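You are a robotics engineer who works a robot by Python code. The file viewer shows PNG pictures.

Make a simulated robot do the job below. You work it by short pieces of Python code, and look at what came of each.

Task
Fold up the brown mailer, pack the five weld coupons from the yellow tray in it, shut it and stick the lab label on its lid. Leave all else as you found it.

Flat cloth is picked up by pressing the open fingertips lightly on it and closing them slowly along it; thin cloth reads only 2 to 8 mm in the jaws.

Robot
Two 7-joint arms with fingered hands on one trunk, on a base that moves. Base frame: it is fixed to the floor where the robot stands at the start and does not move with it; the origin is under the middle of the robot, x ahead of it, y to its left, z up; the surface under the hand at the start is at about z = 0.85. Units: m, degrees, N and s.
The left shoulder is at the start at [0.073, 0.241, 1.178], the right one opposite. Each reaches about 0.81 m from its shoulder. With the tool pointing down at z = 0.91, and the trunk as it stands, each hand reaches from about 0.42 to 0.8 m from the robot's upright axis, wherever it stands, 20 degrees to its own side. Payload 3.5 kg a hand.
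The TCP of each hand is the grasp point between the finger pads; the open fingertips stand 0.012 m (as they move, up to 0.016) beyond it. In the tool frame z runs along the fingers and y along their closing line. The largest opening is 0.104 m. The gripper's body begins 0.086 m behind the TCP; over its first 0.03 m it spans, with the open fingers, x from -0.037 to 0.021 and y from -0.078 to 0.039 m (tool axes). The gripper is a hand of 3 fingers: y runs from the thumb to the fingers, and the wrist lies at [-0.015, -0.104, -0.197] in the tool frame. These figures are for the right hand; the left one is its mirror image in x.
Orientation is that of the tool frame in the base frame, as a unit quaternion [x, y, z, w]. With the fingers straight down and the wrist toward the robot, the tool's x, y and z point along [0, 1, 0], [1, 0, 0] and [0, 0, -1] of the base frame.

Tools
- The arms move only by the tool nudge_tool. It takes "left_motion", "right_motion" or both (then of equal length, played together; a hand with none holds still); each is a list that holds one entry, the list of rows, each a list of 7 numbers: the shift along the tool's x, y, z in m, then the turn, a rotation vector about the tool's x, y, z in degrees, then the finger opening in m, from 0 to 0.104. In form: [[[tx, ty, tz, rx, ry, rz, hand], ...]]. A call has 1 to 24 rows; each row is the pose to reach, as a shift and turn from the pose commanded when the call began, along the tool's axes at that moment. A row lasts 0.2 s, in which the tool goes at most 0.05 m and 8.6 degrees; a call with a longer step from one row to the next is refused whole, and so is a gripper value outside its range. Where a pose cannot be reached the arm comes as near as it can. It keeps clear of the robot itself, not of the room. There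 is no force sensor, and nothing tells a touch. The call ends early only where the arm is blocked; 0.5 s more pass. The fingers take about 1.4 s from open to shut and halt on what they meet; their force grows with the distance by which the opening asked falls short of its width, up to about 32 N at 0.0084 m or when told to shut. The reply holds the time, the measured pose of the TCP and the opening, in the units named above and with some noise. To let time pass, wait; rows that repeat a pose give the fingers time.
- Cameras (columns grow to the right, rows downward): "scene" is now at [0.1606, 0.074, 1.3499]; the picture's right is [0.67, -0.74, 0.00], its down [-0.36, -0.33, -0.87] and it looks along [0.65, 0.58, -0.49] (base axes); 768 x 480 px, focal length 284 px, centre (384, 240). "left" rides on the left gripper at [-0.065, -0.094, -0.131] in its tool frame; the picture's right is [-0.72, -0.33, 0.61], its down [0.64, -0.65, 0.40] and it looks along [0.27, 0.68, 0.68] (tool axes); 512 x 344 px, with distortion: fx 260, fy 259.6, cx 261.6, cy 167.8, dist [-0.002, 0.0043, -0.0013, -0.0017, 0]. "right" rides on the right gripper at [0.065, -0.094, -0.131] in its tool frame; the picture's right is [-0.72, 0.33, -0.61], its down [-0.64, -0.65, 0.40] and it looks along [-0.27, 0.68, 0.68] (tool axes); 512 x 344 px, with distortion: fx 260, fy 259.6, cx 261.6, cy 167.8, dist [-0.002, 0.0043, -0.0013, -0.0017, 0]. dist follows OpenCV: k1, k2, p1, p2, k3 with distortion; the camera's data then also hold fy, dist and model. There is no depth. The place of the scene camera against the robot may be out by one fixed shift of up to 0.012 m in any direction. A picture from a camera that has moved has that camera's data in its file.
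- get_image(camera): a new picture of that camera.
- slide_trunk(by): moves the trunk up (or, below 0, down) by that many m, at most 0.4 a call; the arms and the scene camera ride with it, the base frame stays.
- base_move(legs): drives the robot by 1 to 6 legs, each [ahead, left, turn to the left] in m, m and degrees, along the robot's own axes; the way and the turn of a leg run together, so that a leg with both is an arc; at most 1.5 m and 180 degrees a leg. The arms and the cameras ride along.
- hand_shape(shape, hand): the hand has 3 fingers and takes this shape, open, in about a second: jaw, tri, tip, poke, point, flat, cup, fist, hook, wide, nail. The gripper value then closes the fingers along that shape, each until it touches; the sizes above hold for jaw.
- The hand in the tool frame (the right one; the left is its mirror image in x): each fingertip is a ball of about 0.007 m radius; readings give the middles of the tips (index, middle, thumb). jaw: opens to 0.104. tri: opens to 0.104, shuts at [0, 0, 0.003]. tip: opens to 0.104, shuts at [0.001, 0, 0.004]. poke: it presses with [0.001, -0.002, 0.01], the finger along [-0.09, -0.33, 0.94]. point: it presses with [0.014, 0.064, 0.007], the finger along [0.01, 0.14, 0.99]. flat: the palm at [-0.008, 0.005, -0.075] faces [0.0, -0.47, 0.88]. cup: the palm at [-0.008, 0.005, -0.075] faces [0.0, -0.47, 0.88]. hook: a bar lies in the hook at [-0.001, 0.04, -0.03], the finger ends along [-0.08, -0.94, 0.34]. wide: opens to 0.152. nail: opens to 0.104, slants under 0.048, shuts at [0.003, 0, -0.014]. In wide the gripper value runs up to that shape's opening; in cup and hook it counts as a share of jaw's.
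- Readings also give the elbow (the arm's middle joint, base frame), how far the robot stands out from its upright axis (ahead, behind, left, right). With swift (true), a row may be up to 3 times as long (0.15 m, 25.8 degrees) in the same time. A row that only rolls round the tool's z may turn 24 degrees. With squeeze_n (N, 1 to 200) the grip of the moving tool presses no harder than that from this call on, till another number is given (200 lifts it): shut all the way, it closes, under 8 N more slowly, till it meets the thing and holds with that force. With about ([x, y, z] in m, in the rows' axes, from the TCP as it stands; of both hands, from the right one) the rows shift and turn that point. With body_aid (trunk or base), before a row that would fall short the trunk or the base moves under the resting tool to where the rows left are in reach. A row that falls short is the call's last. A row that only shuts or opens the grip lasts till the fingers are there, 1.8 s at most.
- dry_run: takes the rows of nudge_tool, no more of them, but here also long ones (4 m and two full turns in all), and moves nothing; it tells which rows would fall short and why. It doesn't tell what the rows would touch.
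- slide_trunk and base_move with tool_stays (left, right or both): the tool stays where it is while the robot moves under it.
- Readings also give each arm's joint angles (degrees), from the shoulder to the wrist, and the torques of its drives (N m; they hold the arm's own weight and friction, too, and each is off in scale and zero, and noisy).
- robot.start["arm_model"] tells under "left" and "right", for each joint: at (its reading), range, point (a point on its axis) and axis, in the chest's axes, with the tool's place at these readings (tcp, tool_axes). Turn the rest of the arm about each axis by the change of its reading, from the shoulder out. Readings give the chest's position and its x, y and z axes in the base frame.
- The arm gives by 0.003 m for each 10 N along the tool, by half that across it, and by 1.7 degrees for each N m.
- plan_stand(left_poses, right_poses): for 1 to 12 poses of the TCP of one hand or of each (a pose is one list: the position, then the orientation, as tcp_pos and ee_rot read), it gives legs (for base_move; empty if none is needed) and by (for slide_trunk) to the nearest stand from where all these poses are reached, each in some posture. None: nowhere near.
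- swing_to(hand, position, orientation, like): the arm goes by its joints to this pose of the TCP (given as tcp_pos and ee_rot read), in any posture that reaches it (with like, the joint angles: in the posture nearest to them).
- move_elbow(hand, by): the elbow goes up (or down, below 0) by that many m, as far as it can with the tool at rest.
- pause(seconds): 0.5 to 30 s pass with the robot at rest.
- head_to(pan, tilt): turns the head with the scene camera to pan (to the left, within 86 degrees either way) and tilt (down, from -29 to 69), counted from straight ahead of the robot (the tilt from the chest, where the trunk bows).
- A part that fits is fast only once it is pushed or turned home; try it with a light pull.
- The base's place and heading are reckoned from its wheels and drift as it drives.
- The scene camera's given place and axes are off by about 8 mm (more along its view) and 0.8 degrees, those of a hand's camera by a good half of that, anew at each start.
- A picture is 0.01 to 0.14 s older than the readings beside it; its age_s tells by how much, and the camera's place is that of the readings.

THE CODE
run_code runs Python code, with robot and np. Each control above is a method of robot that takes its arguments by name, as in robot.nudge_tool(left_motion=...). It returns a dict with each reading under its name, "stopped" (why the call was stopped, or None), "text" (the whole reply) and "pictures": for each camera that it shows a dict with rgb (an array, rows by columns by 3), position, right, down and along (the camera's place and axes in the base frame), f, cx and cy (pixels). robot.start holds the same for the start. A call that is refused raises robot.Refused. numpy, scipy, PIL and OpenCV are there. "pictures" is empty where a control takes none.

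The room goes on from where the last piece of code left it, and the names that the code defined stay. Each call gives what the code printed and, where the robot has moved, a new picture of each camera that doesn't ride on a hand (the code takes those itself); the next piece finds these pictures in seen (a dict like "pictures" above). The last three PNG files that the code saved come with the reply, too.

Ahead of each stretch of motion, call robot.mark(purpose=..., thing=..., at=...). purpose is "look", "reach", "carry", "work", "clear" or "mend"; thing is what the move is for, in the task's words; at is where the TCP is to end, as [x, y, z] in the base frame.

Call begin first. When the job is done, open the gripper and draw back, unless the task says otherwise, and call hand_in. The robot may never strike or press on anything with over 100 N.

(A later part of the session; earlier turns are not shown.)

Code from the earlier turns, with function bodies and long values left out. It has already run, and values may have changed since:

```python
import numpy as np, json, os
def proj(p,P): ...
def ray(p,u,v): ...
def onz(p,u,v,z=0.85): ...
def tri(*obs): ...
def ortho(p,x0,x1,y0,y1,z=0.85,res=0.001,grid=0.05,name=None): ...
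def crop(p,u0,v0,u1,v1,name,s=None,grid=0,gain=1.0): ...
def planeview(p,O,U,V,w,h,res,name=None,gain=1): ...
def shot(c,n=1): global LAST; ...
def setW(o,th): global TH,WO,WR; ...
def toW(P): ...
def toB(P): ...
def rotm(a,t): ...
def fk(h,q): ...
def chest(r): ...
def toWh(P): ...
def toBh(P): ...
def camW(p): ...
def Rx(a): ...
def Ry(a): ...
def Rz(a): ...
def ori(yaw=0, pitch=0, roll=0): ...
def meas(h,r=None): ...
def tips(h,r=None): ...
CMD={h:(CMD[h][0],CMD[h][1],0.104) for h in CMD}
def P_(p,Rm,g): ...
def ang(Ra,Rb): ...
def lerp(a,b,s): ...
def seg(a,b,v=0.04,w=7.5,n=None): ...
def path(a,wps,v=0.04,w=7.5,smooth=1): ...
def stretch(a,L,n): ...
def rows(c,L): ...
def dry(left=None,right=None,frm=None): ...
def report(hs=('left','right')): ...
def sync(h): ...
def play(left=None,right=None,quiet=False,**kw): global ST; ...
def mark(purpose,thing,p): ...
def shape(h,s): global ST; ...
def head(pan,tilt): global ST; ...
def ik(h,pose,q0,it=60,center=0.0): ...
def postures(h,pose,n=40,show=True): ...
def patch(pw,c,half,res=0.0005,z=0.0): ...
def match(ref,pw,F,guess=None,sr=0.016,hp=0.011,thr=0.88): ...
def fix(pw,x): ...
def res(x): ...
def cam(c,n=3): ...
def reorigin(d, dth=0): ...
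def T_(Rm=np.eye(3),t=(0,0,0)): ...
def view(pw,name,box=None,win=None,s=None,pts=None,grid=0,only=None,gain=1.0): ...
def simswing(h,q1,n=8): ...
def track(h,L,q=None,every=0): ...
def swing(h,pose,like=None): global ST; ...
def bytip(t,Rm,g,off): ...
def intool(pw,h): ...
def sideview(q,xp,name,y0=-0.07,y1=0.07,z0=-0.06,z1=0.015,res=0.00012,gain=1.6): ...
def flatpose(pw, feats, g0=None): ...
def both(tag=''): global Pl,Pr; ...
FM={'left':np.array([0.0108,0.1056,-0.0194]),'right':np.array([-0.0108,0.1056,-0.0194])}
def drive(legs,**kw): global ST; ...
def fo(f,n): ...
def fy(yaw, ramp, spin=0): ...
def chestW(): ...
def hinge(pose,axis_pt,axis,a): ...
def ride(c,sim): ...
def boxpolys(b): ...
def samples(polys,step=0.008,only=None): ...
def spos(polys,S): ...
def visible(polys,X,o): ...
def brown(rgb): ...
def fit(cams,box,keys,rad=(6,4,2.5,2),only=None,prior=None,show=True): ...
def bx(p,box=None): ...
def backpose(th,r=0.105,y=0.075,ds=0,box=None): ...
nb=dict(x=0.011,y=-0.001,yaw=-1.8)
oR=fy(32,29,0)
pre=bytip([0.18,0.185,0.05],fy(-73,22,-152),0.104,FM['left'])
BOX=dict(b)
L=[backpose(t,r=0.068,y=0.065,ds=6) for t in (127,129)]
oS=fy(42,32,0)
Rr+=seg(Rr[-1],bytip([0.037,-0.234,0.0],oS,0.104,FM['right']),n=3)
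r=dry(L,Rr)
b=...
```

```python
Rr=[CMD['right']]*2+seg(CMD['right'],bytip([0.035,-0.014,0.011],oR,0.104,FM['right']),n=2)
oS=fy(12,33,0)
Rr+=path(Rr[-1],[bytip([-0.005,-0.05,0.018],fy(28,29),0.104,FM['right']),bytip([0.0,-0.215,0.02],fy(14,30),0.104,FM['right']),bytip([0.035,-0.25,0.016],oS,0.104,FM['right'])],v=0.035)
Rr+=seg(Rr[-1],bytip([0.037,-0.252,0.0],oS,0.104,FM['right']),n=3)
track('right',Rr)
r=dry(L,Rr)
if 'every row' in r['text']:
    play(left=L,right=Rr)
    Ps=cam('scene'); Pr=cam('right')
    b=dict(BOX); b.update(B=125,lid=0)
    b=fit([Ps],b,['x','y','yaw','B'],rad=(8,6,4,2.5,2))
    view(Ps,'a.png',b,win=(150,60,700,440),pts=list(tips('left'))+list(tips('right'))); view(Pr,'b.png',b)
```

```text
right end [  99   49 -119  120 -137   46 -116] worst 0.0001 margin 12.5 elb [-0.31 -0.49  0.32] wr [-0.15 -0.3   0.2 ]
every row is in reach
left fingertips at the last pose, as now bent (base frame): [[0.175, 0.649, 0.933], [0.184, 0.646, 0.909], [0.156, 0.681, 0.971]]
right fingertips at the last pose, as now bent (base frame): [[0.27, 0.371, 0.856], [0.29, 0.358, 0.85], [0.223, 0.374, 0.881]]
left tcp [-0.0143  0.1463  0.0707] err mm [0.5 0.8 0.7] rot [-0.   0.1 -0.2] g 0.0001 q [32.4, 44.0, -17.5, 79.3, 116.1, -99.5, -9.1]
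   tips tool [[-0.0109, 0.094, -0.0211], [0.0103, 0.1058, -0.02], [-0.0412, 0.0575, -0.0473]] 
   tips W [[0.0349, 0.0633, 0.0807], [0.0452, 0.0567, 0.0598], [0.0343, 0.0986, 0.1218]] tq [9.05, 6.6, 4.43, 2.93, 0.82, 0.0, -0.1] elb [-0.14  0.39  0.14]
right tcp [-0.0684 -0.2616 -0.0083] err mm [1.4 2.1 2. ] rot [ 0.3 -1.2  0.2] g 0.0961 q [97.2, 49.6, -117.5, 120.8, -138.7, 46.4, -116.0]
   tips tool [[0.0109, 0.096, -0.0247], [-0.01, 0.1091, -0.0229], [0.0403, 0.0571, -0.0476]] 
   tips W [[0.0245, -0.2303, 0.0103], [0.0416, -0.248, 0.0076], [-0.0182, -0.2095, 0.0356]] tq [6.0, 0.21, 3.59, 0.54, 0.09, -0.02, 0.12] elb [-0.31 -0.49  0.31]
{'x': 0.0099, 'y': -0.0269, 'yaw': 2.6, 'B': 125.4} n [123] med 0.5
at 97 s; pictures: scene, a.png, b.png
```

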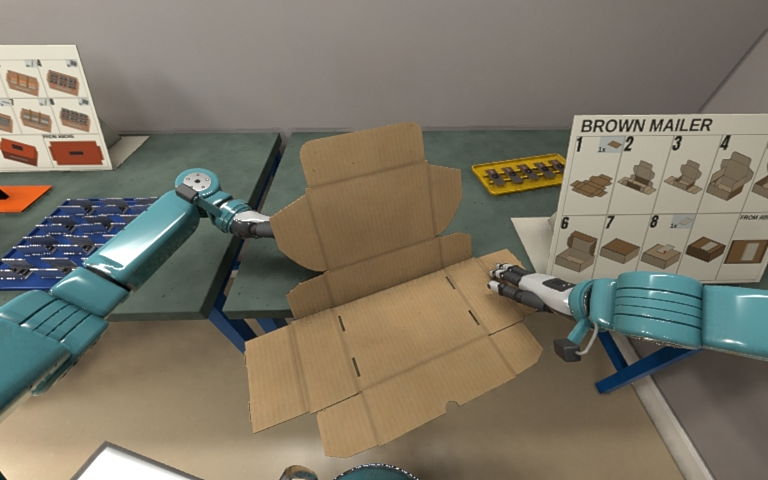

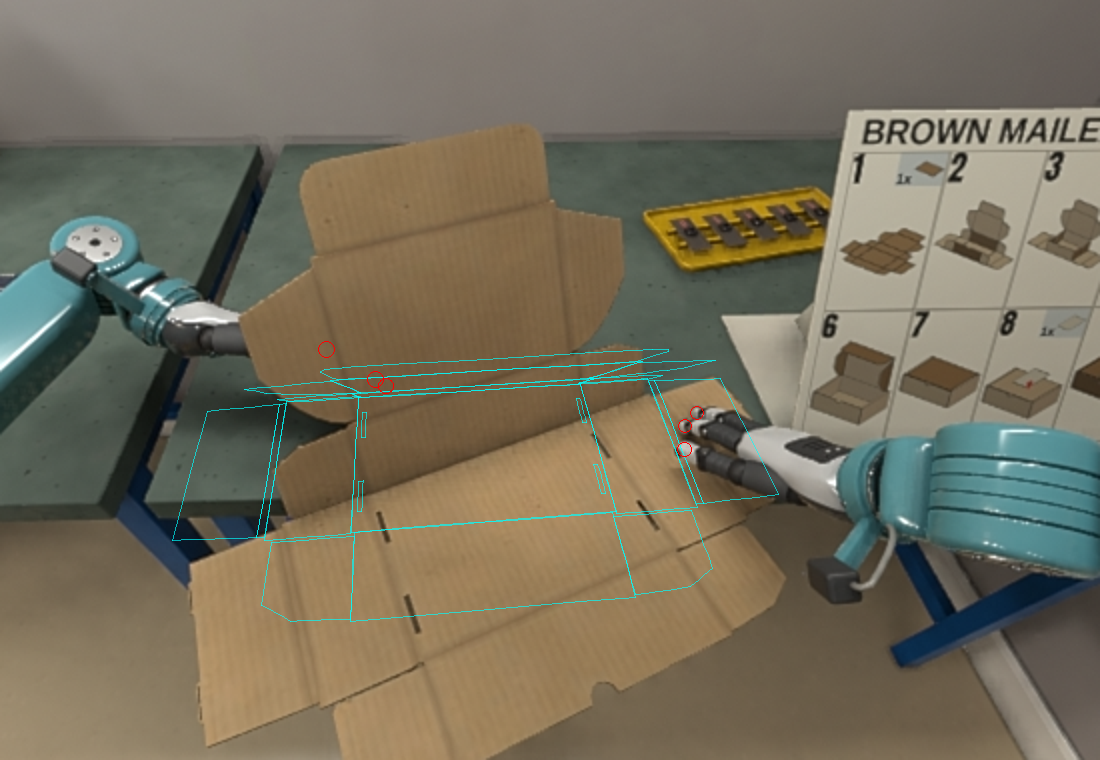

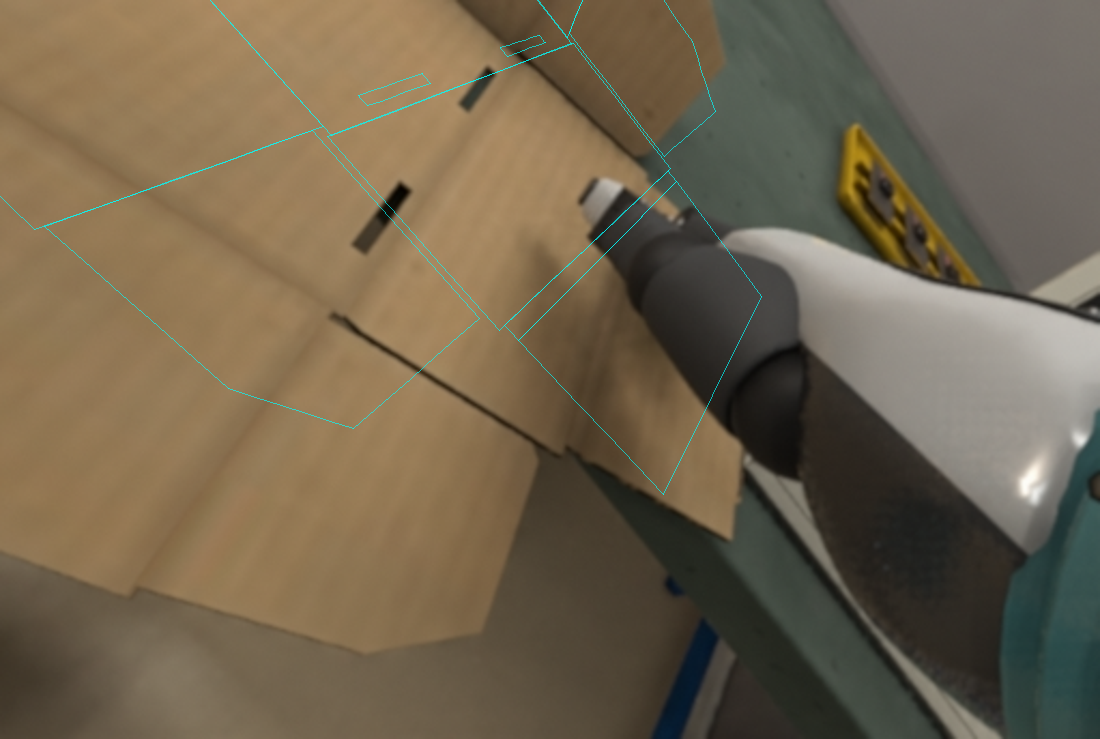

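```python
mark("mend","brown mailer",CMD['right'][0])
play(right=seg(CMD['right'],bytip([0.037,-0.252,-0.003],oS,0.104,FM['right']),n=1))
Ps=cam('scene'); Pr=cam('right')
A1=onz(Ps,342,324,0.001);A2=onz(Ps,356.5,367,0.001);A3=onz(Ps,450,283,0.001);A4=onz(Ps,473.5,318,0.001)
c=(A1+A2+A3+A4)/4; d=(A1+A2-A3-A4); yaw=np.degrees(np.arctan2(-d[0],d[1])); print(c,yaw)
b=dict(x=c[0],y=c[1],yaw=yaw,B=68)
b=fit([Ps],b,['x','y','yaw','B'],rad=(8,6,4,2.5,2))
b=fit([Ps],b,['x','y','yaw','B','lid','oR','dL'],rad=(4,2.5,2))
view(Ps,'a.png',b,win=(150,60,700,480),pts=list(tips('left'))+list(tips('right')))
print({k:np.round(v,3).tolist() for k,v in boxpolys(b).items() if k in('base','iL','iR','eFL')})
```

```text
right tcp [-0.0678 -0.262  -0.0098] err mm [2.  1.6 3.5] rot [ 0.4 -1.9  0.4] g 0.0961 q [96.5, 50.0, -117.3, 120.8, -140.3, 45.9, -115.5]
   tips tool [[0.0109, 0.096, -0.0247], [-0.0116, 0.1082, -0.0225], [0.0403, 0.0571, -0.0476]] 
   tips W [[0.0248, -0.2306, 0.0099], [0.0414, -0.25, 0.0071], [-0.0183, -0.2099, 0.0348]] tq [4.89, 0.96, 1.57, -0.34, 0.44, 0.52, 0.17] elb [-0.31 -0.5   0.31]
[-0.06455109 -0.05731596  0.001     ] 20.469598606810063
{'x': -0.064, 'y': -0.0578, 'yaw': 20.3, 'B': 64.7} n [612] med 0.45
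{'x': -0.0639, 'y': -0.0579, 'yaw': 20.3, 'B': 66.6, 'lid': -5.1, 'oR': -0.1, 'dL': 3.0} n [605] med 0.43
{'base': [[-0.093, -0.193, 0.001], [0.046, -0.142, 0.001], [-0.035, 0.077, 0.001], [-0.173, 0.026, 0.001]], 'eFL': [[-0.176, 0.021, 0.001], [-0.24, -0.002, 0.001], [-0.253, 0.042, 0.001], [-0.249, 0.069, 0.001], [-0.2, 0.087, 0.001]], 'iL': [[-0.2, 0.101, 0.001], [-0.064, 0.151, 0.001], [-0.092, 0.217, 0.001], [-0.221, 0.17, 0.001]], 'iR': [[-0.063, -0.267, 0.001], [0.072, -0.217, 0.001], [0.094, -0.285, 0.001], [-0.036, -0.333, 0.001]]}
at 97 s; pictures: scene, a.png
```

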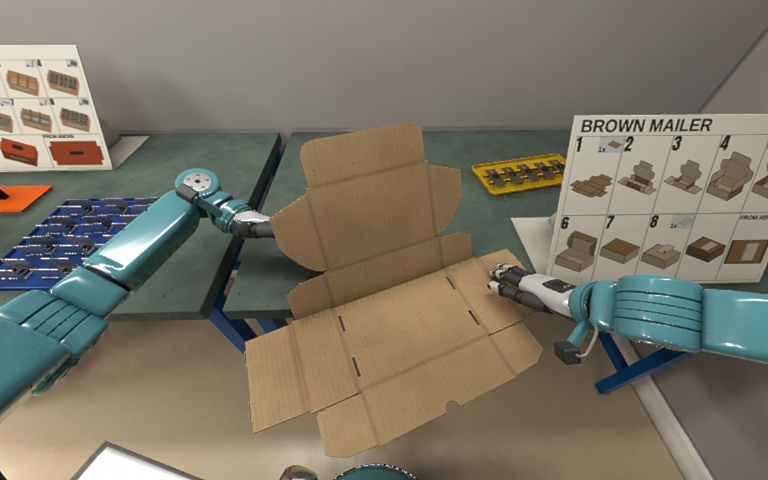

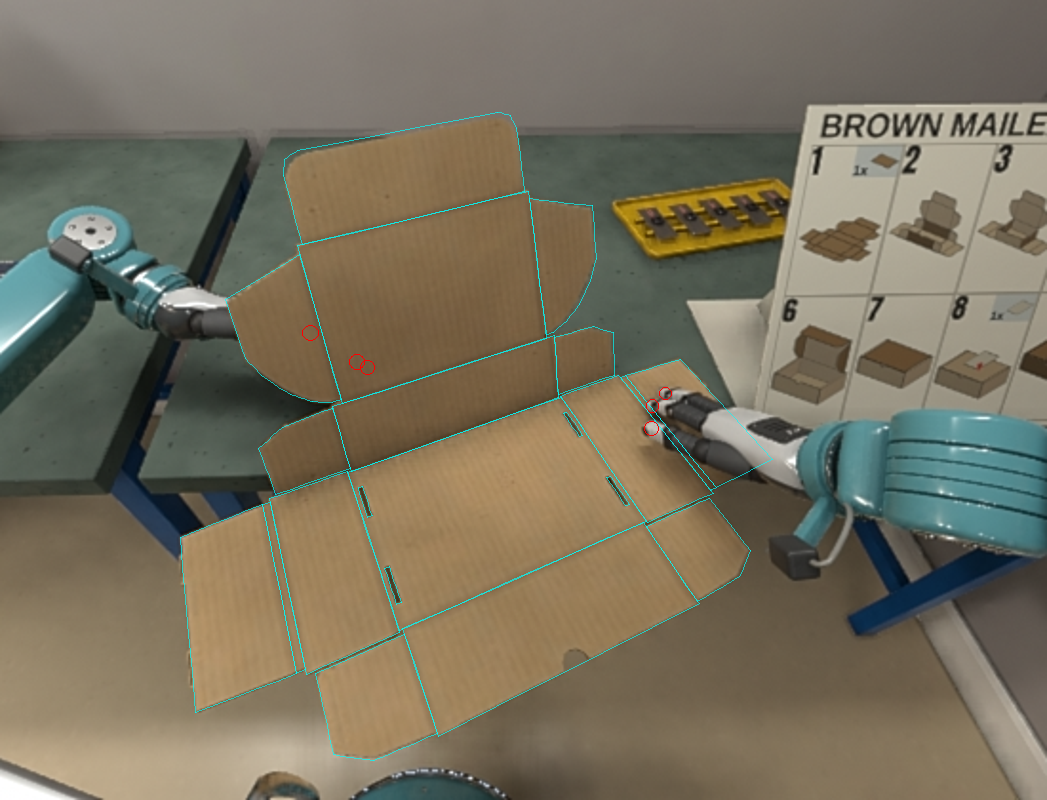

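```python
BOX=dict(x=b['x'],y=b['y'],yaw=b['yaw'],B=65)
mark("mend","brown mailer",[-0.06,0.15,0.01])
oP=fy(-78,35,-10)
L=path(CMD['left'],[bytip([0.075,0.10,0.06],fy(-88,17,-75),0.104,FM['left']),bytip([0.05,0.20,0.075],fy(-80,22,-55),0.104,FM['left']),bytip([-0.06,0.185,0.075],fy(-78,28,-30),0.104,FM['left']),bytip([-0.08,0.06,0.04],oP,0.104,FM['left']),bytip(bx([0.045,0.085,0.0155]),oP,0.104,FM['left'])],v=0.035)
track('left',L)
r=dry(L)
if 'every row' in r['text']:
    play(left=L)
    Ps=cam('scene'); Pl=cam('left'); Pr=cam('right')
    b=dict(BOX); b['B']=48
    b=fit([Ps],b,['x','y','yaw','B'],rad=(12,8,6,4,2.5,2))
    b=fit([Ps,Pl,Pr],b,['B','lid'],rad=(6,4,2.5,2))
    view(Ps,'a.png',b,win=(150,60,700,480),pts=list(tips('left'))+list(tips('right')))
```

```text
left end [ 11  61 -20 137  68 -72  -3] worst 0.0035 margin 0.0 elb [-0.21  0.47  0.18] wr [-0.08  0.22  0.22]
every row is in reach
left fingertips at the last pose, as now bent (base frame): [[0.078, 0.588, 0.872], [0.101, 0.592, 0.866], [0.037, 0.597, 0.906]]
left tcp [-0.0916  0.1378  0.0118] err mm [3.3 1.9 0.5] rot [ 0.   0.1 -0.3] g 0.0001 q [8.8, 57.8, -16.0, 136.9, 68.4, -75.0, -5.6]
   tips tool [[-0.0109, 0.094, -0.0211], [0.0103, 0.1058, -0.02], [-0.0412, 0.0575, -0.0473]] 
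   tips W [[-0.0717, 0.0435, 0.0221], [-0.0486, 0.0387, 0.0165], [-0.106, 0.0671, 0.0568]] tq [3.74, 6.46, 4.11, 2.71, 0.14, 0.56, 0.02] elb [-0.21  0.46  0.16]
{'x': -0.0642, 'y': -0.0579, 'yaw': 20.2, 'B': 50.3} n [625] med 0.52
{'B': 55.1, 'lid': -7.2} n [599, 202, 83] med 0.5
at 101 s; pictures: scene, a.png
```

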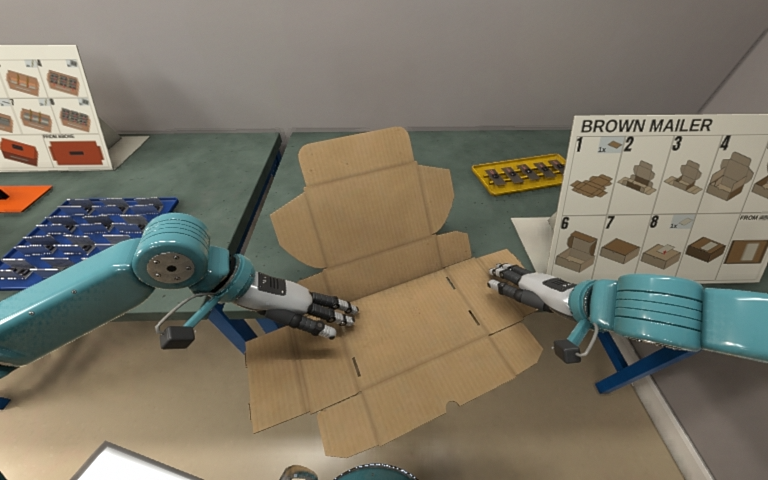

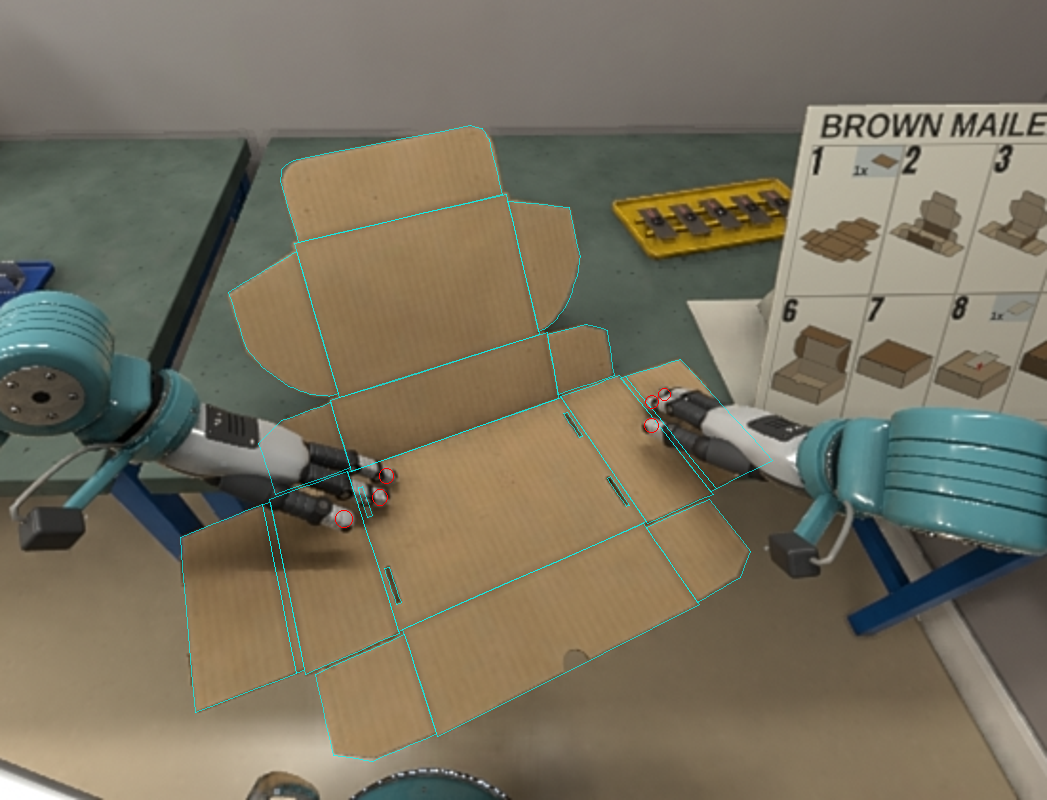

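```python
BOX=dict(b)
piv=np.array([0.0414,-0.25,0])
def rotbox(a):
    c=Rz(a)@(np.array([BOX['x'],BOX['y'],0])-piv)+piv; return dict(x=c[0],y=c[1],yaw=BOX['yaw']+a)
mark("mend","brown mailer",[0.04,0.15,0.01])
L=seg(CMD['left'],bytip(bx([0.070,0.085,0.0115]),oP,0.104,FM['left']),n=2)
L+=[bytip(bx([0.0715,0.085,0.0115],rotbox(a)),oP,0.104,FM['left']) for a in np.linspace(-2,-20.5,11)]
play(left=L)
Ps=cam('scene')
b=dict(BOX); b.update(rotbox(-20))
b=fit([Ps],b,['x','y','yaw','B'],rad=(12,8,6,4,2.5,2))
view(Ps,'a.png',b,win=(150,60,700,480),pts=list(tips('left'))+list(tips('right')))
```

```text
left tcp [0.0401 0.1507 0.0076] err mm [2.1 0.6 0.3] rot [-0.3 -0.  -0.4] g 0.0001 q [30.6, 50.1, -22.0, 107.0, 76.2, -81.2, -24.4]
   tips tool [[-0.0109, 0.094, -0.0211], [0.0102, 0.1062, -0.0192], [-0.0412, 0.0575, -0.0473]] 
   tips W [[0.0597, 0.0563, 0.0186], [0.0827, 0.0511, 0.0122], [0.0254, 0.0802, 0.053]] tq [7.72, 7.35, 4.77, 2.41, -0.24, 0.41, 0.13] elb [-0.15  0.42  0.16]
{'x': 0.008, 'y': -0.0337, 'yaw': 0.7, 'B': 44.1} n [637] med 0.49
at 104 s; pictures: scene, a.png
```

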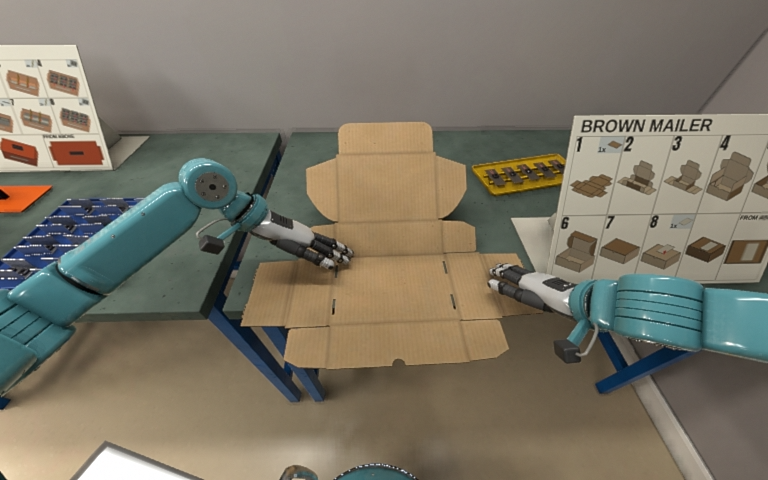

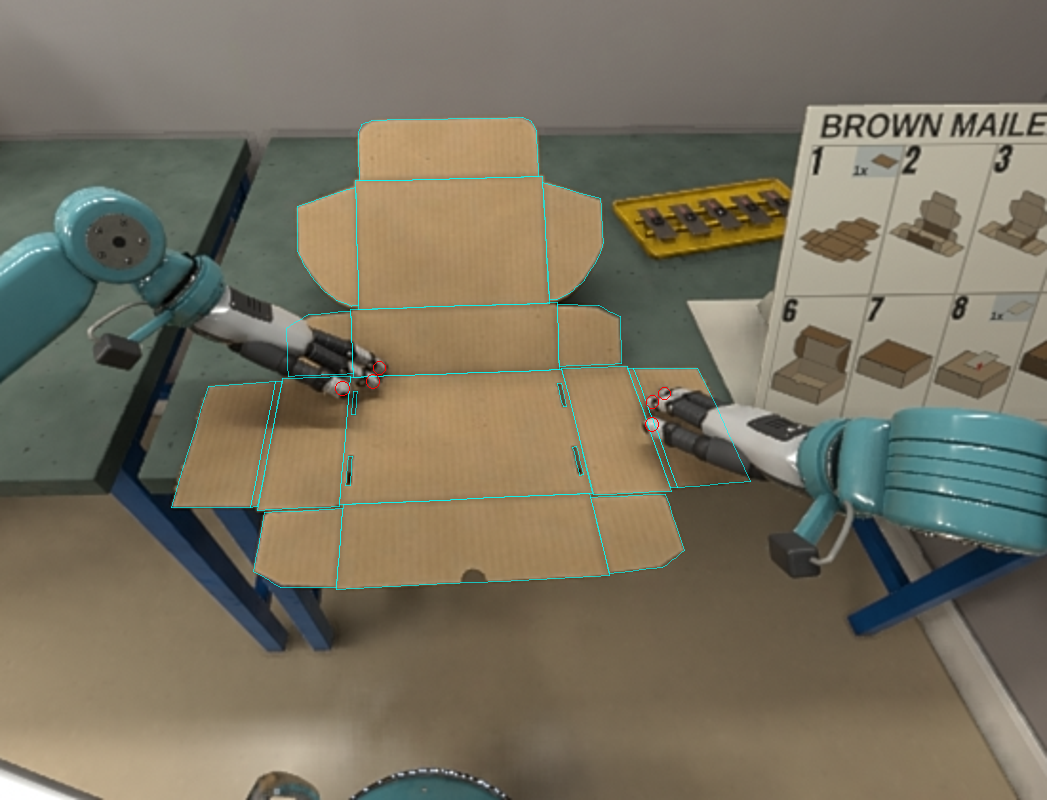

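```python
BOX=dict(b); BOX.update(B=54,lid=-7)
mark("reach","back wall of the brown mailer",[0.14,0.2,0.14])
oR=fy(15,19,0)
Rr=path(CMD['right'],[bytip([0.033,-0.245,0.022],oS,0.104,FM['right']),bytip(bx([-0.012,0.0,0.022]),oR,0.104,FM['right'])],v=0.035)
Rr+=seg(Rr[-1],bytip(bx([-0.012,0.0,-0.007]),oR,0.104,FM['right']),n=5)
pre=bytip([0.172,0.15,0.055],fy(-75,21,-145),0.104,FM['left'])
L=path(CMD['left'],[bytip([0.065,0.10,0.04],fy(-78,31,-25),0.104,FM['left']),bytip([0.085,0.182,0.06],fy(-77,25,-70),0.104,FM['left']),bytip([0.14,0.18,0.058],fy(-75,22,-115),0.104,FM['left']),pre],v=0.035,w=8.2)
print(len(L),len(Rr))
track('left',L);track('right',Rr)
r=dry(L,Rr)
if 'every row' in r['text']:
    play(left=L,right=Rr)
    Ps=cam('scene'); Pl=cam('left')
    b=dict(BOX)
    b=fit([Ps],b,['x','y','yaw','B'],rad=(8,6,4,2.5,2))
    b=fit([Ps,Pl],b,['B','lid'],rad=(6,4,2.5,2))
    view(Ps,'a.png',b,win=(150,60,700,480),pts=list(tips('left'))+list(tips('right'))); view(Pl,'b.png',b)
```

```text
18 13
left end [ 32  47 -12  59 139 -86  52] worst 0.0 margin 18.4 elb [-0.14  0.41  0.15] wr [0.13 0.42 0.1 ]
right end [ 108  -10 -144  124 -164   68  -40] worst 0.0137 margin 0.0 elb [-0.15 -0.25  0.36] wr [-0.23 -0.1   0.14]
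every row is in reach
left fingertips at the last pose, as now bent (base frame): [[0.276, 0.793, 0.924], [0.267, 0.78, 0.904], [0.275, 0.84, 0.952]]
right fingertips at the last pose, as now bent (base frame): [[0.148, 0.555, 0.847], [0.17, 0.544, 0.842], [0.097, 0.553, 0.862]]
left tcp [0.1302 0.198  0.1425] err mm [1.4 0.9 0.5] rot [-0.3 -0.1  0.1] g 0.0001 q [32.1, 46.7, -11.1, 58.8, 137.6, -87.2, 52.1]
   tips tool [[-0.0109, 0.094, -0.0211], [0.0108, 0.1068, -0.0195], [-0.0412, 0.0575, -0.0473]] 
   tips W [[0.1873, 0.1592, 0.0744], [0.1741, 0.1499, 0.0549], [0.2048, 0.2024, 0.1018]] tq [8.54, 9.08, 4.09, 3.18, 0.73, -0.04, -0.18] elb [-0.14  0.4   0.15]
right tcp [-0.101  -0.0465 -0.0362] err mm [3.5 3.  6.7] rot [ 0.1 -2.5 -0.3] g 0.0001 q [112.5, -16.6, -147.2, 124.3, -165.9, 69.2, -31.4]
   tips tool [[0.0116, 0.097, -0.0254], [-0.0112, 0.108, -0.0226], [0.0403, 0.0571, -0.0476]] 
   tips W [[-0.017, -0.0121, 0.008], [-0.0003, -0.0312, 0.0077], [-0.0665, 0.0047, 0.0215]] tq [4.23, 0.59, -0.31, 2.49, 0.81, -2.36, -0.04] elb [-0.15 -0.22  0.38]
{'x': 0.0047, 'y': -0.0224, 'yaw': -2.4, 'B': 43.8} n [597] med 0.46
{'B': 39.6, 'lid': 0.4} n [611, 345] med 0.5
at 109 s; pictures: scene, a.png, b.png
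```

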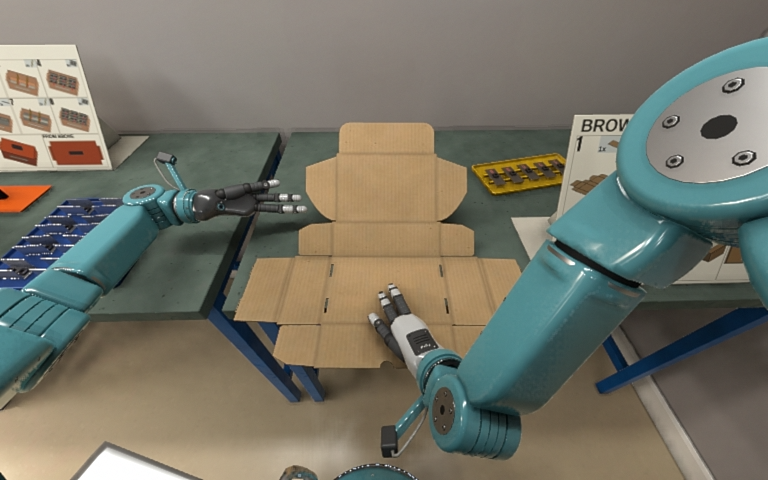

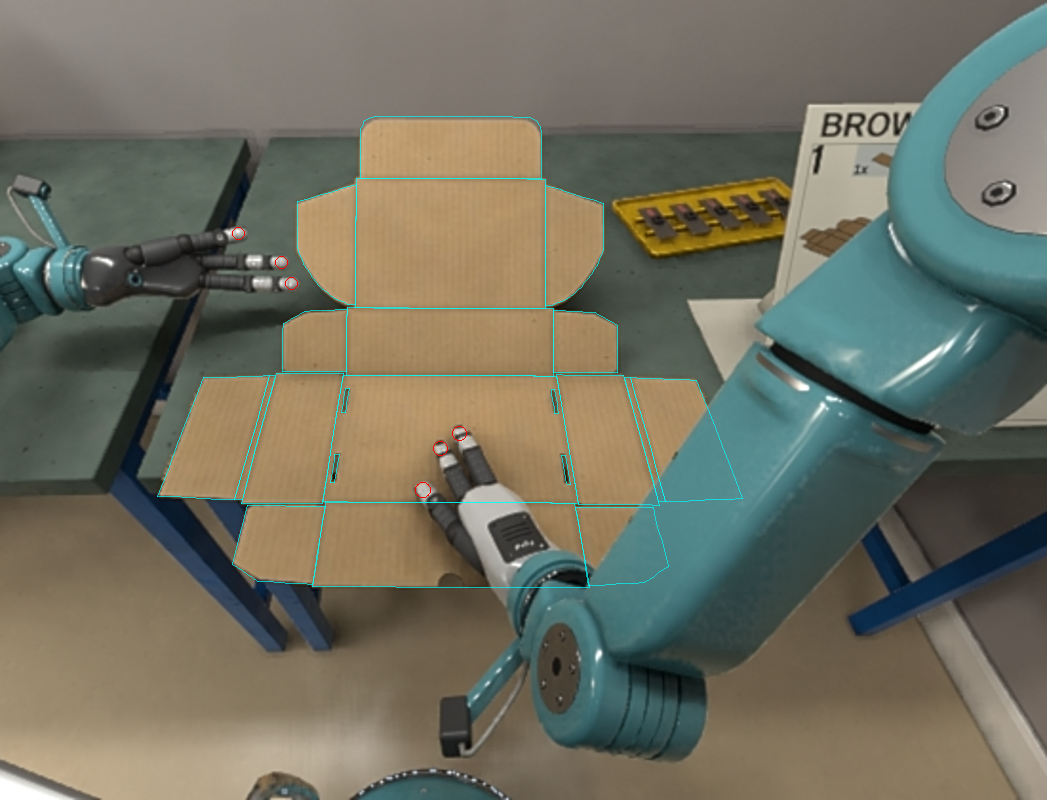

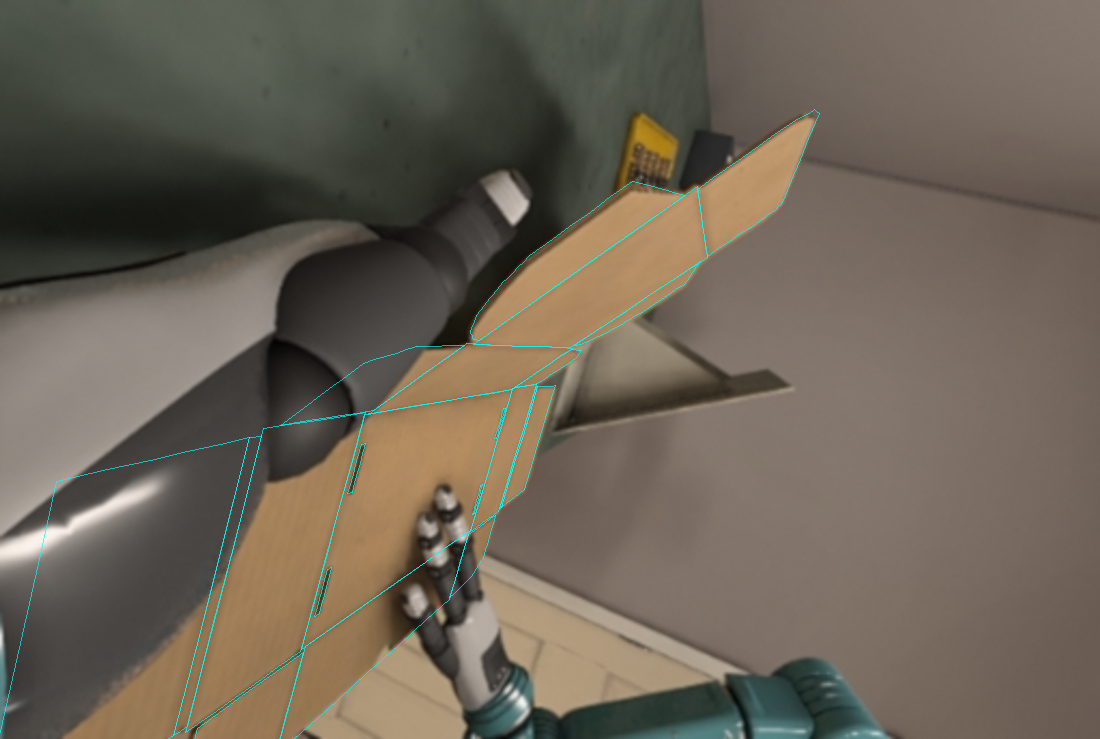

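```python
BOX=dict(b)
mark("work","back wall of the brown mailer",backpose(158,0.066)[0])
L=seg(CMD['left'],backpose(34,0.105,0.07),n=3)
L+=[backpose(t,r=np.interp(t,[34,90],[0.105,0.066]),y=0.06,ds=np.interp(t,[60,110],[0,6])) for t in np.linspace(40,130,15)]
track('left',L)
r=dry(L)
if 'every row' in r['text']:
    play(left=L)
    Ps=cam('scene')
    b=dict(BOX); b.update(B=126,lid=0)
    b=fit([Ps],b,['x','y','yaw','B'],rad=(8,6,4,2.5,2))
    view(Ps,'a.png',b,win=(150,60,700,480),pts=list(tips('left'))+list(tips('right')))
```

```text
left end [ 33  41 -18  80 114 -98  -8] worst 0.0 margin 15.9 elb [-0.14  0.38  0.13] wr [0.12 0.29 0.14]
every row is in reach
left fingertips at the last pose, as now bent (base frame): [[0.179, 0.629, 0.928], [0.191, 0.627, 0.906], [0.164, 0.662, 0.969]]
left tcp [-0.0123  0.126   0.0675] err mm [1.5 0.4 0.6] rot [-0.3 -0.3  0.1] g 0.0001 q [33.3, 40.9, -17.0, 79.8, 113.3, -98.8, -8.2]
   tips tool [[-0.0109, 0.094, -0.0211], [0.0101, 0.1066, -0.0202], [-0.0412, 0.0575, -0.0473]] 
   tips W [[0.0366, 0.0431, 0.0791], [0.0478, 0.0355, 0.0586], [0.0352, 0.0787, 0.1199]] tq [8.69, 6.09, 2.97, 2.85, 0.4, -0.68, -0.03] elb [-0.14  0.38  0.13]
{'x': 0.0044, 'y': -0.0232, 'yaw': -2.8, 'B': 125.8} n [579] med 0.53
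at 113 s; pictures: scene, a.png
```

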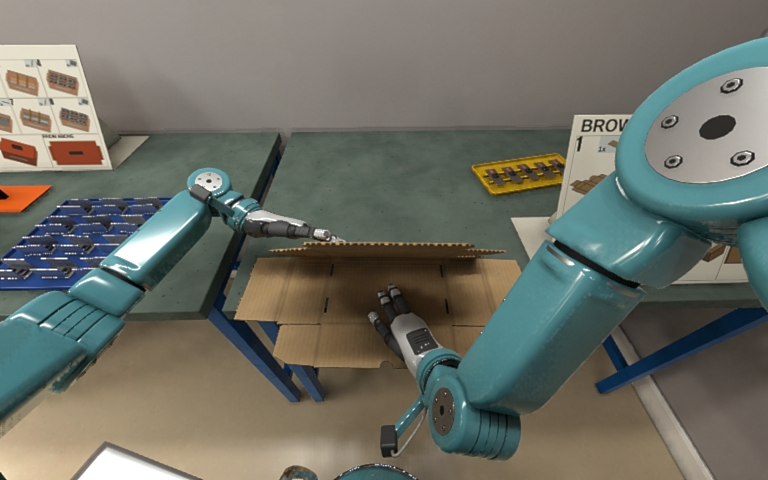

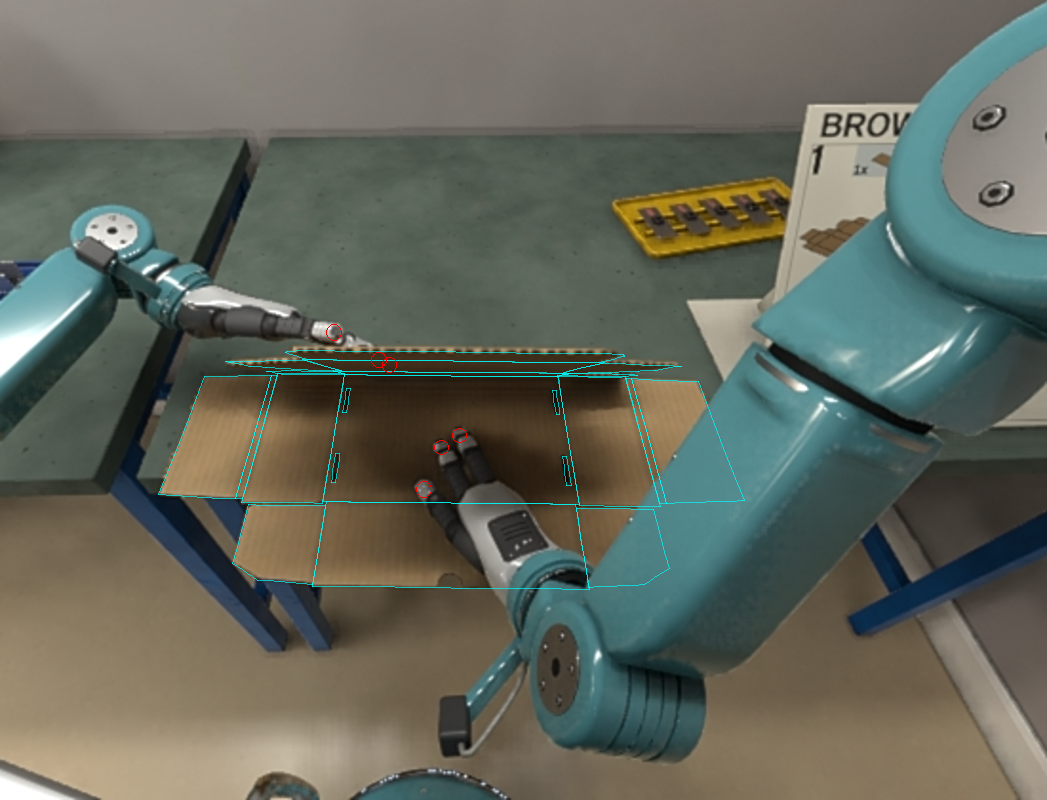

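```python
BOX=dict(b)
L=[backpose(t,r=0.066,y=0.06,ds=np.interp(t,[130,165],[6,12])) for t in np.linspace(135,163,7)]
r=dry(L)
if 'every row' in r['text']:
    play(left=L); report(['right'])
    Ps=cam('scene'); Pl=cam('left'); Pr=cam('right')
    b=dict(BOX); b.update(B=157,lid=-4)
    b=fit([Ps],b,['x','y','yaw','B','lid'],rad=(8,6,4,2.5,2))
    view(Ps,'a.png',b,win=(150,60,700,480),pts=list(tips('left'))); view(Pl,'b.png',b)
```

```text
every row is in reach
left fingertips at the last pose, as now bent (base frame): [[0.149, 0.617, 0.893], [0.169, 0.617, 0.879], [0.12, 0.643, 0.931]]
left tcp [-0.0254  0.1305  0.0249] err mm [6.6 0.9 8.1] rot [-2.6 -1.5  1.3] g 0.0001 q [20.9, 46.2, -12.4, 98.3, 102.6, -84.5, -24.4]
   tips tool [[-0.0125, 0.0981, -0.0275], [0.01, 0.1105, -0.0256], [-0.0412, 0.0575, -0.0473]] 
   tips W [[0.014, 0.0434, 0.0622], [0.0337, 0.0358, 0.0473], [-0.009, 0.0812, 0.0923]] tq [0.27, 5.82, -2.0, 2.41, -1.56, -2.12, 0.04] elb [-0.18  0.41  0.13]
right tcp [-0.1003 -0.0466 -0.0356] err mm [4.3 3.  7.3] rot [ 0.1 -3.  -0.3] g 0.0001 q [112.4, -16.8, -147.3, 124.1, -166.0, 69.8, -31.3]
   tips tool [[0.0116, 0.097, -0.0254], [-0.0113, 0.1074, -0.0198], [0.0403, 0.0571, -0.0476]] 
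   tips W [[-0.0167, -0.0122, 0.0093], [0.0001, -0.0315, 0.0063], [-0.0662, 0.0046, 0.0224]] tq [3.08, -0.08, -0.52, 4.06, 1.11, -3.37, -0.03] elb [-0.15 -0.21  0.38]
{'x': 0.0054, 'y': -0.0234, 'yaw': -2.7, 'B': 143.9, 'lid': 20.7} n [264] med 0.34
at 115 s; pictures: scene, a.png, b.png
```

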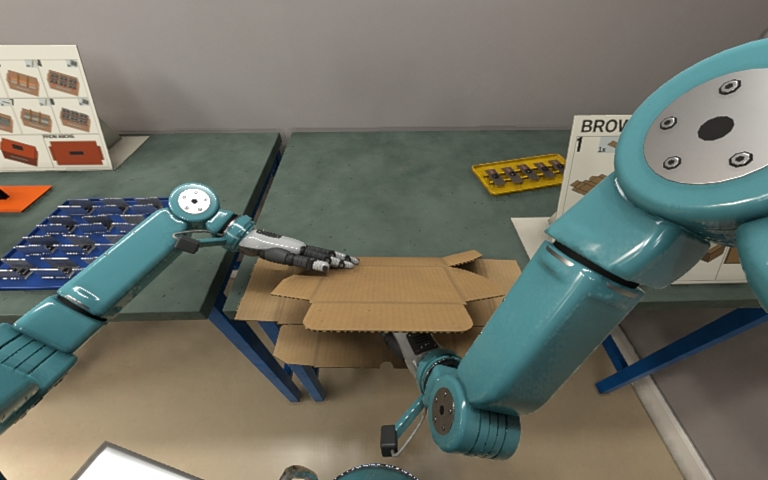

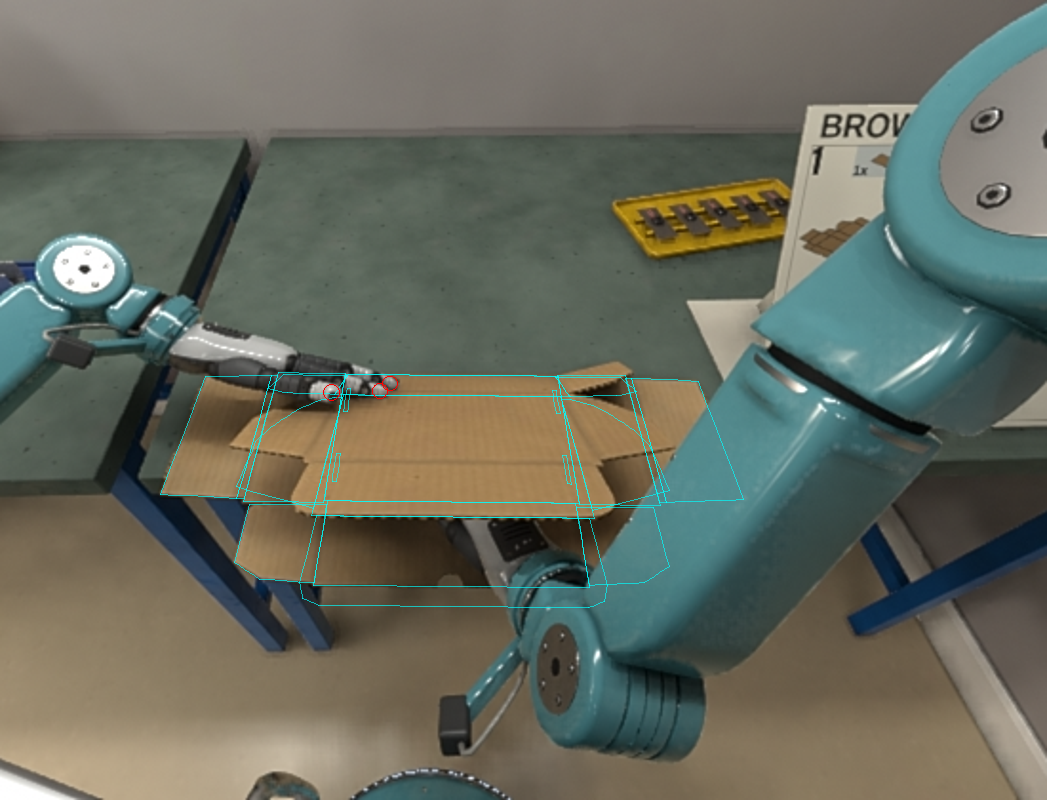

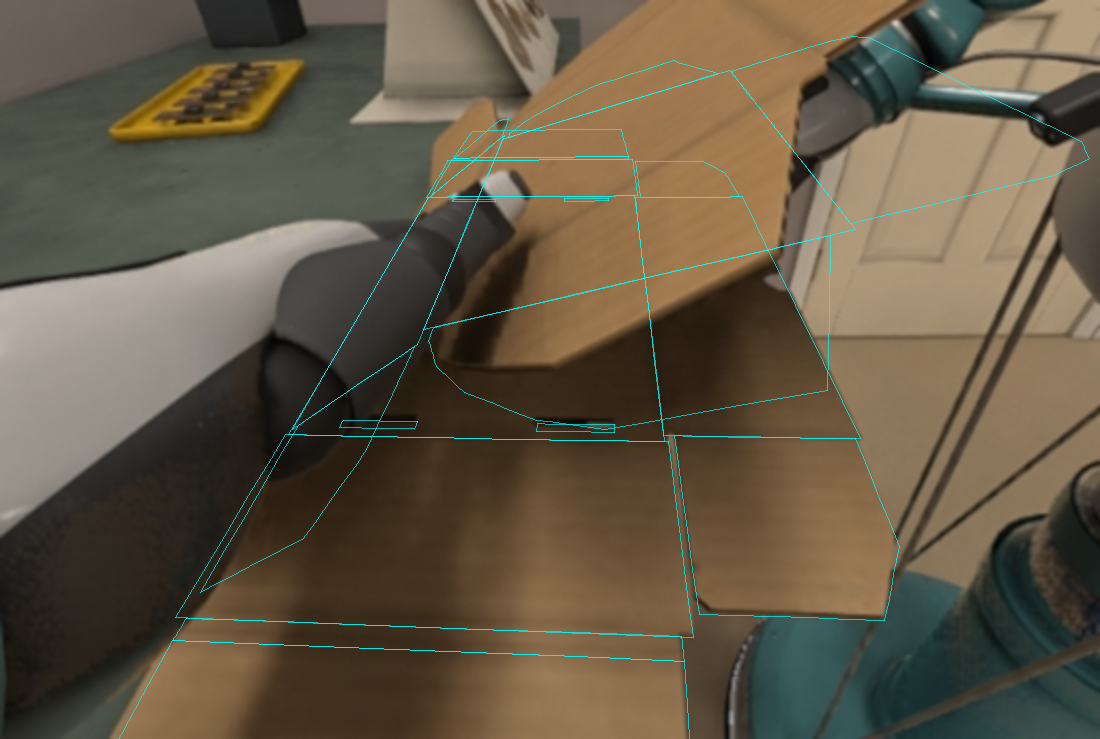

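```python
mark("clear","back wall of the brown mailer",backpose(62,0.08)[0])
L=[backpose(t,r=np.interp(t,[60,90],[0.08,0.066]),y=0.06,ds=np.interp(t,[60,110,130,165],[0,6,6,12])) for t in np.r_[np.linspace(156,100,9),np.linspace(95,62,10)]]
r=dry(L)
if 'every row' in r['text']:
    play(left=L)
    Ps=cam('scene'); Pl=cam('left'); Pr=cam('right')
    b=dict(BOX); b.update(B=70,lid=0)
    b=fit([Ps],b,['x','y','yaw','B'],rad=(16,12,8,6,4,2.5,2))
    b=fit([Ps,Pr],b,['B','lid','eBL','eBR'],rad=(6,4,2.5,2))
    view(Ps,'a.png',b,win=(150,60,700,480),pts=list(tips('left'))); view(Pl,'b.png',b,pts=list(tips('left')))
```

```text
every row is in reach
left fingertips at the last pose, as now bent (base frame): [[0.28, 0.665, 0.935], [0.274, 0.655, 0.912], [0.278, 0.706, 0.97]]
left tcp [0.076  0.0964 0.1344] err mm [ 1.9 -0.1  0.5] rot [-0.   0.2 -0.1] g 0.0001 q [38.9, 36.0, -17.5, 61.8, 129.7, -92.8, 37.0]
   tips tool [[-0.0107, 0.0971, -0.0254], [0.011, 0.1037, -0.0158], [-0.0412, 0.0575, -0.0473]] 
   tips W [[0.1409, 0.0373, 0.0845], [0.1241, 0.0299, 0.0681], [0.1573, 0.0758, 0.1195]] tq [10.28, 6.61, 3.5, 3.78, 0.92, 0.03, -0.09] elb [-0.12  0.35  0.13]
{'x': 0.0037, 'y': -0.0223, 'yaw': -2.2, 'B': 70.2} n [602] med 0.51
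{'B': 70.7, 'lid': -1.6, 'eBL': 2.3, 'eBR': 0.2} n [588, 118] med 0.5
at 119 s; pictures: scene, a.png, b.png
```

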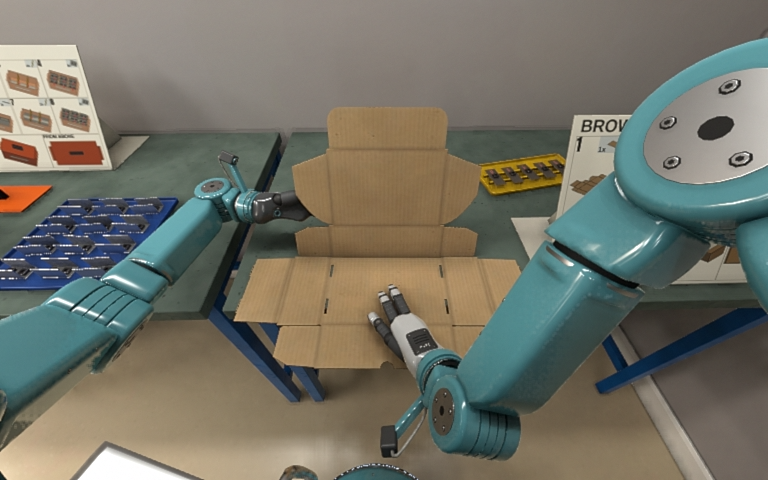

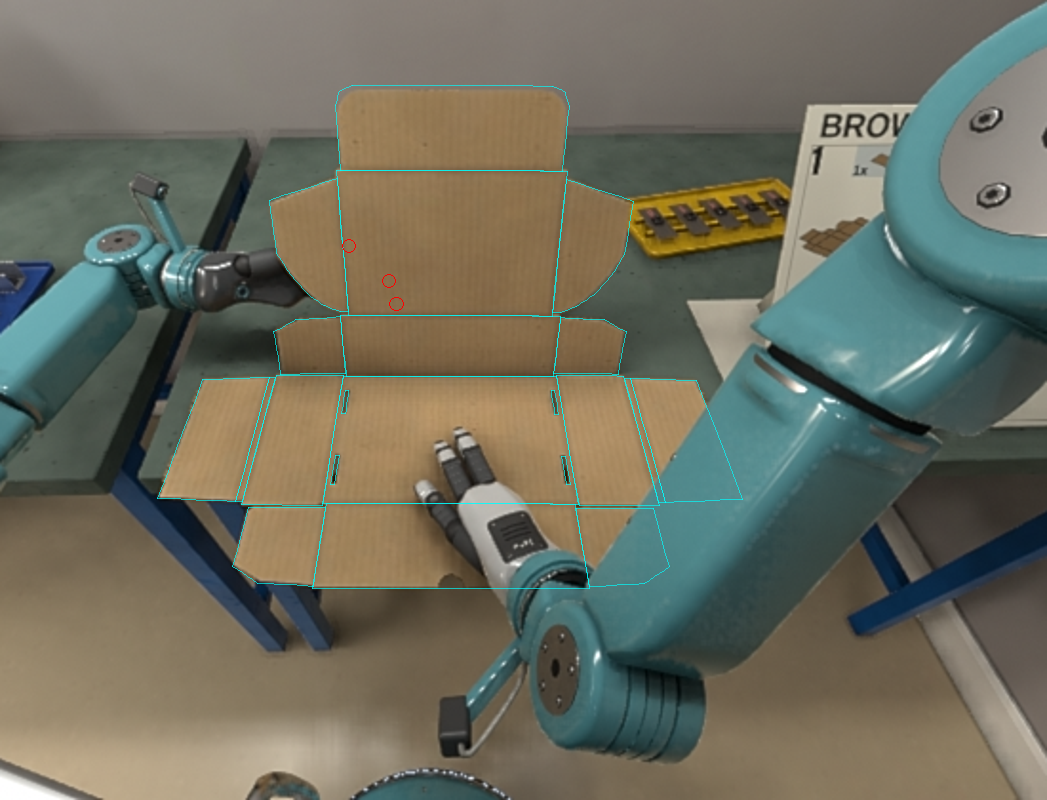

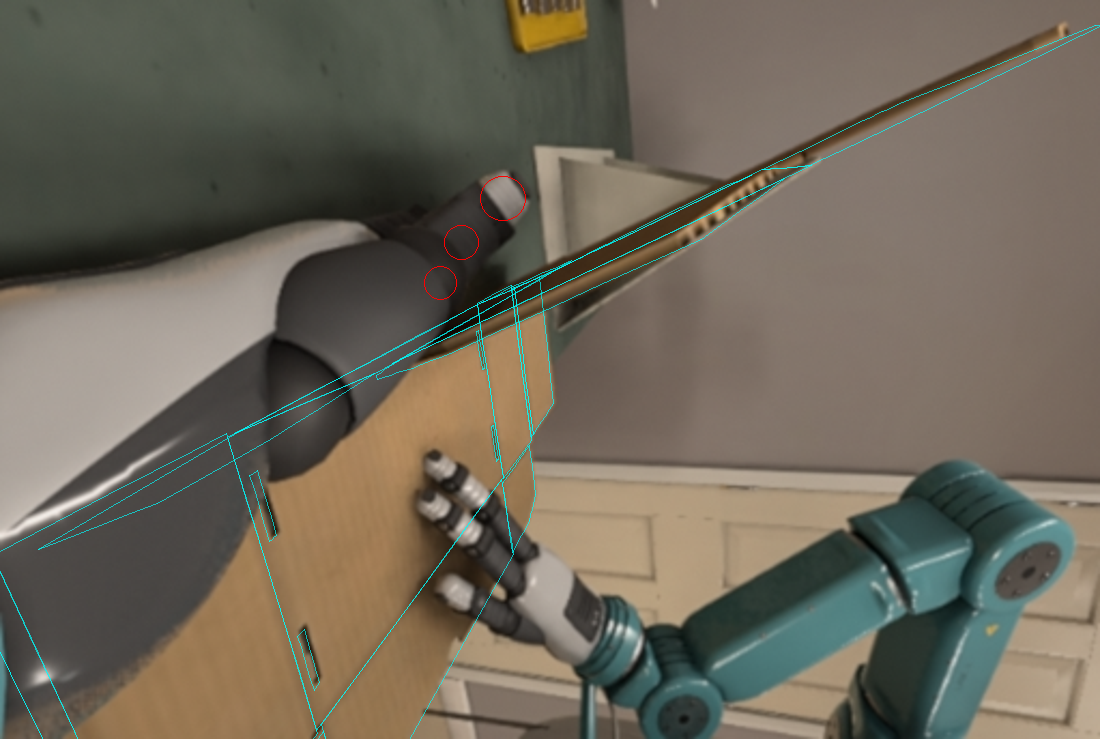

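```python
BOX=dict(b)
mark("clear","back wall of the brown mailer",[0.1,0.22,0.13])
L=seg(CMD['left'],backpose(48,0.09,0.085),n=5)
L+=seg(L[-1],bytip([0.15,0.185,0.06],fy(-76,21,-130),0.104,FM['left']),n=5)
r=dry(L)
if 'every row' in r['text']:
    play(left=L)
    Ps=cam('scene'); Pl=cam('left'); Pr=cam('right')
    b=dict(BOX)
    b=fit([Ps],b,['x','y','yaw','B'],rad=(16,12,8,6,4,2.5,2))
    b=fit([Ps,Pl],b,['B','lid'],rad=(8,6,4,2.5,2))
    view(Ps,'a.png',b,win=(150,60,700,480),pts=list(tips('left'))); view(Pl,'b.png',b,pts=list(tips('left')))
```

```text
every row is in reach
left fingertips at the last pose, as now bent (base frame): [[0.242, 0.816, 0.929], [0.23, 0.802, 0.913], [0.238, 0.856, 0.966]]
left tcp [0.0957 0.2346 0.1379] err mm [ 3.2  2.1 -0. ] rot [-0.   0.  -0.2] g 0.0001 q [32.1, 50.6, -10.4, 56.5, 135.8, -96.9, 38.0]
   tips tool [[-0.0107, 0.0971, -0.0254], [0.011, 0.1037, -0.0158], [-0.0412, 0.0575, -0.0473]] 
   tips W [[0.1664, 0.1943, 0.0782], [0.1501, 0.1852, 0.0622], [0.1778, 0.2322, 0.1159]] tq [9.07, 9.27, 3.89, 2.95, 0.76, -0.21, -0.17] elb [-0.15  0.42  0.16]
{'x': 0.0035, 'y': -0.0224, 'yaw': -2.2, 'B': 70.9} n [617] med 0.49
{'B': 64.8, 'lid': 11.4} n [570, 429] med 0.5
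at 122 s; pictures: scene, a.png, b.png
```

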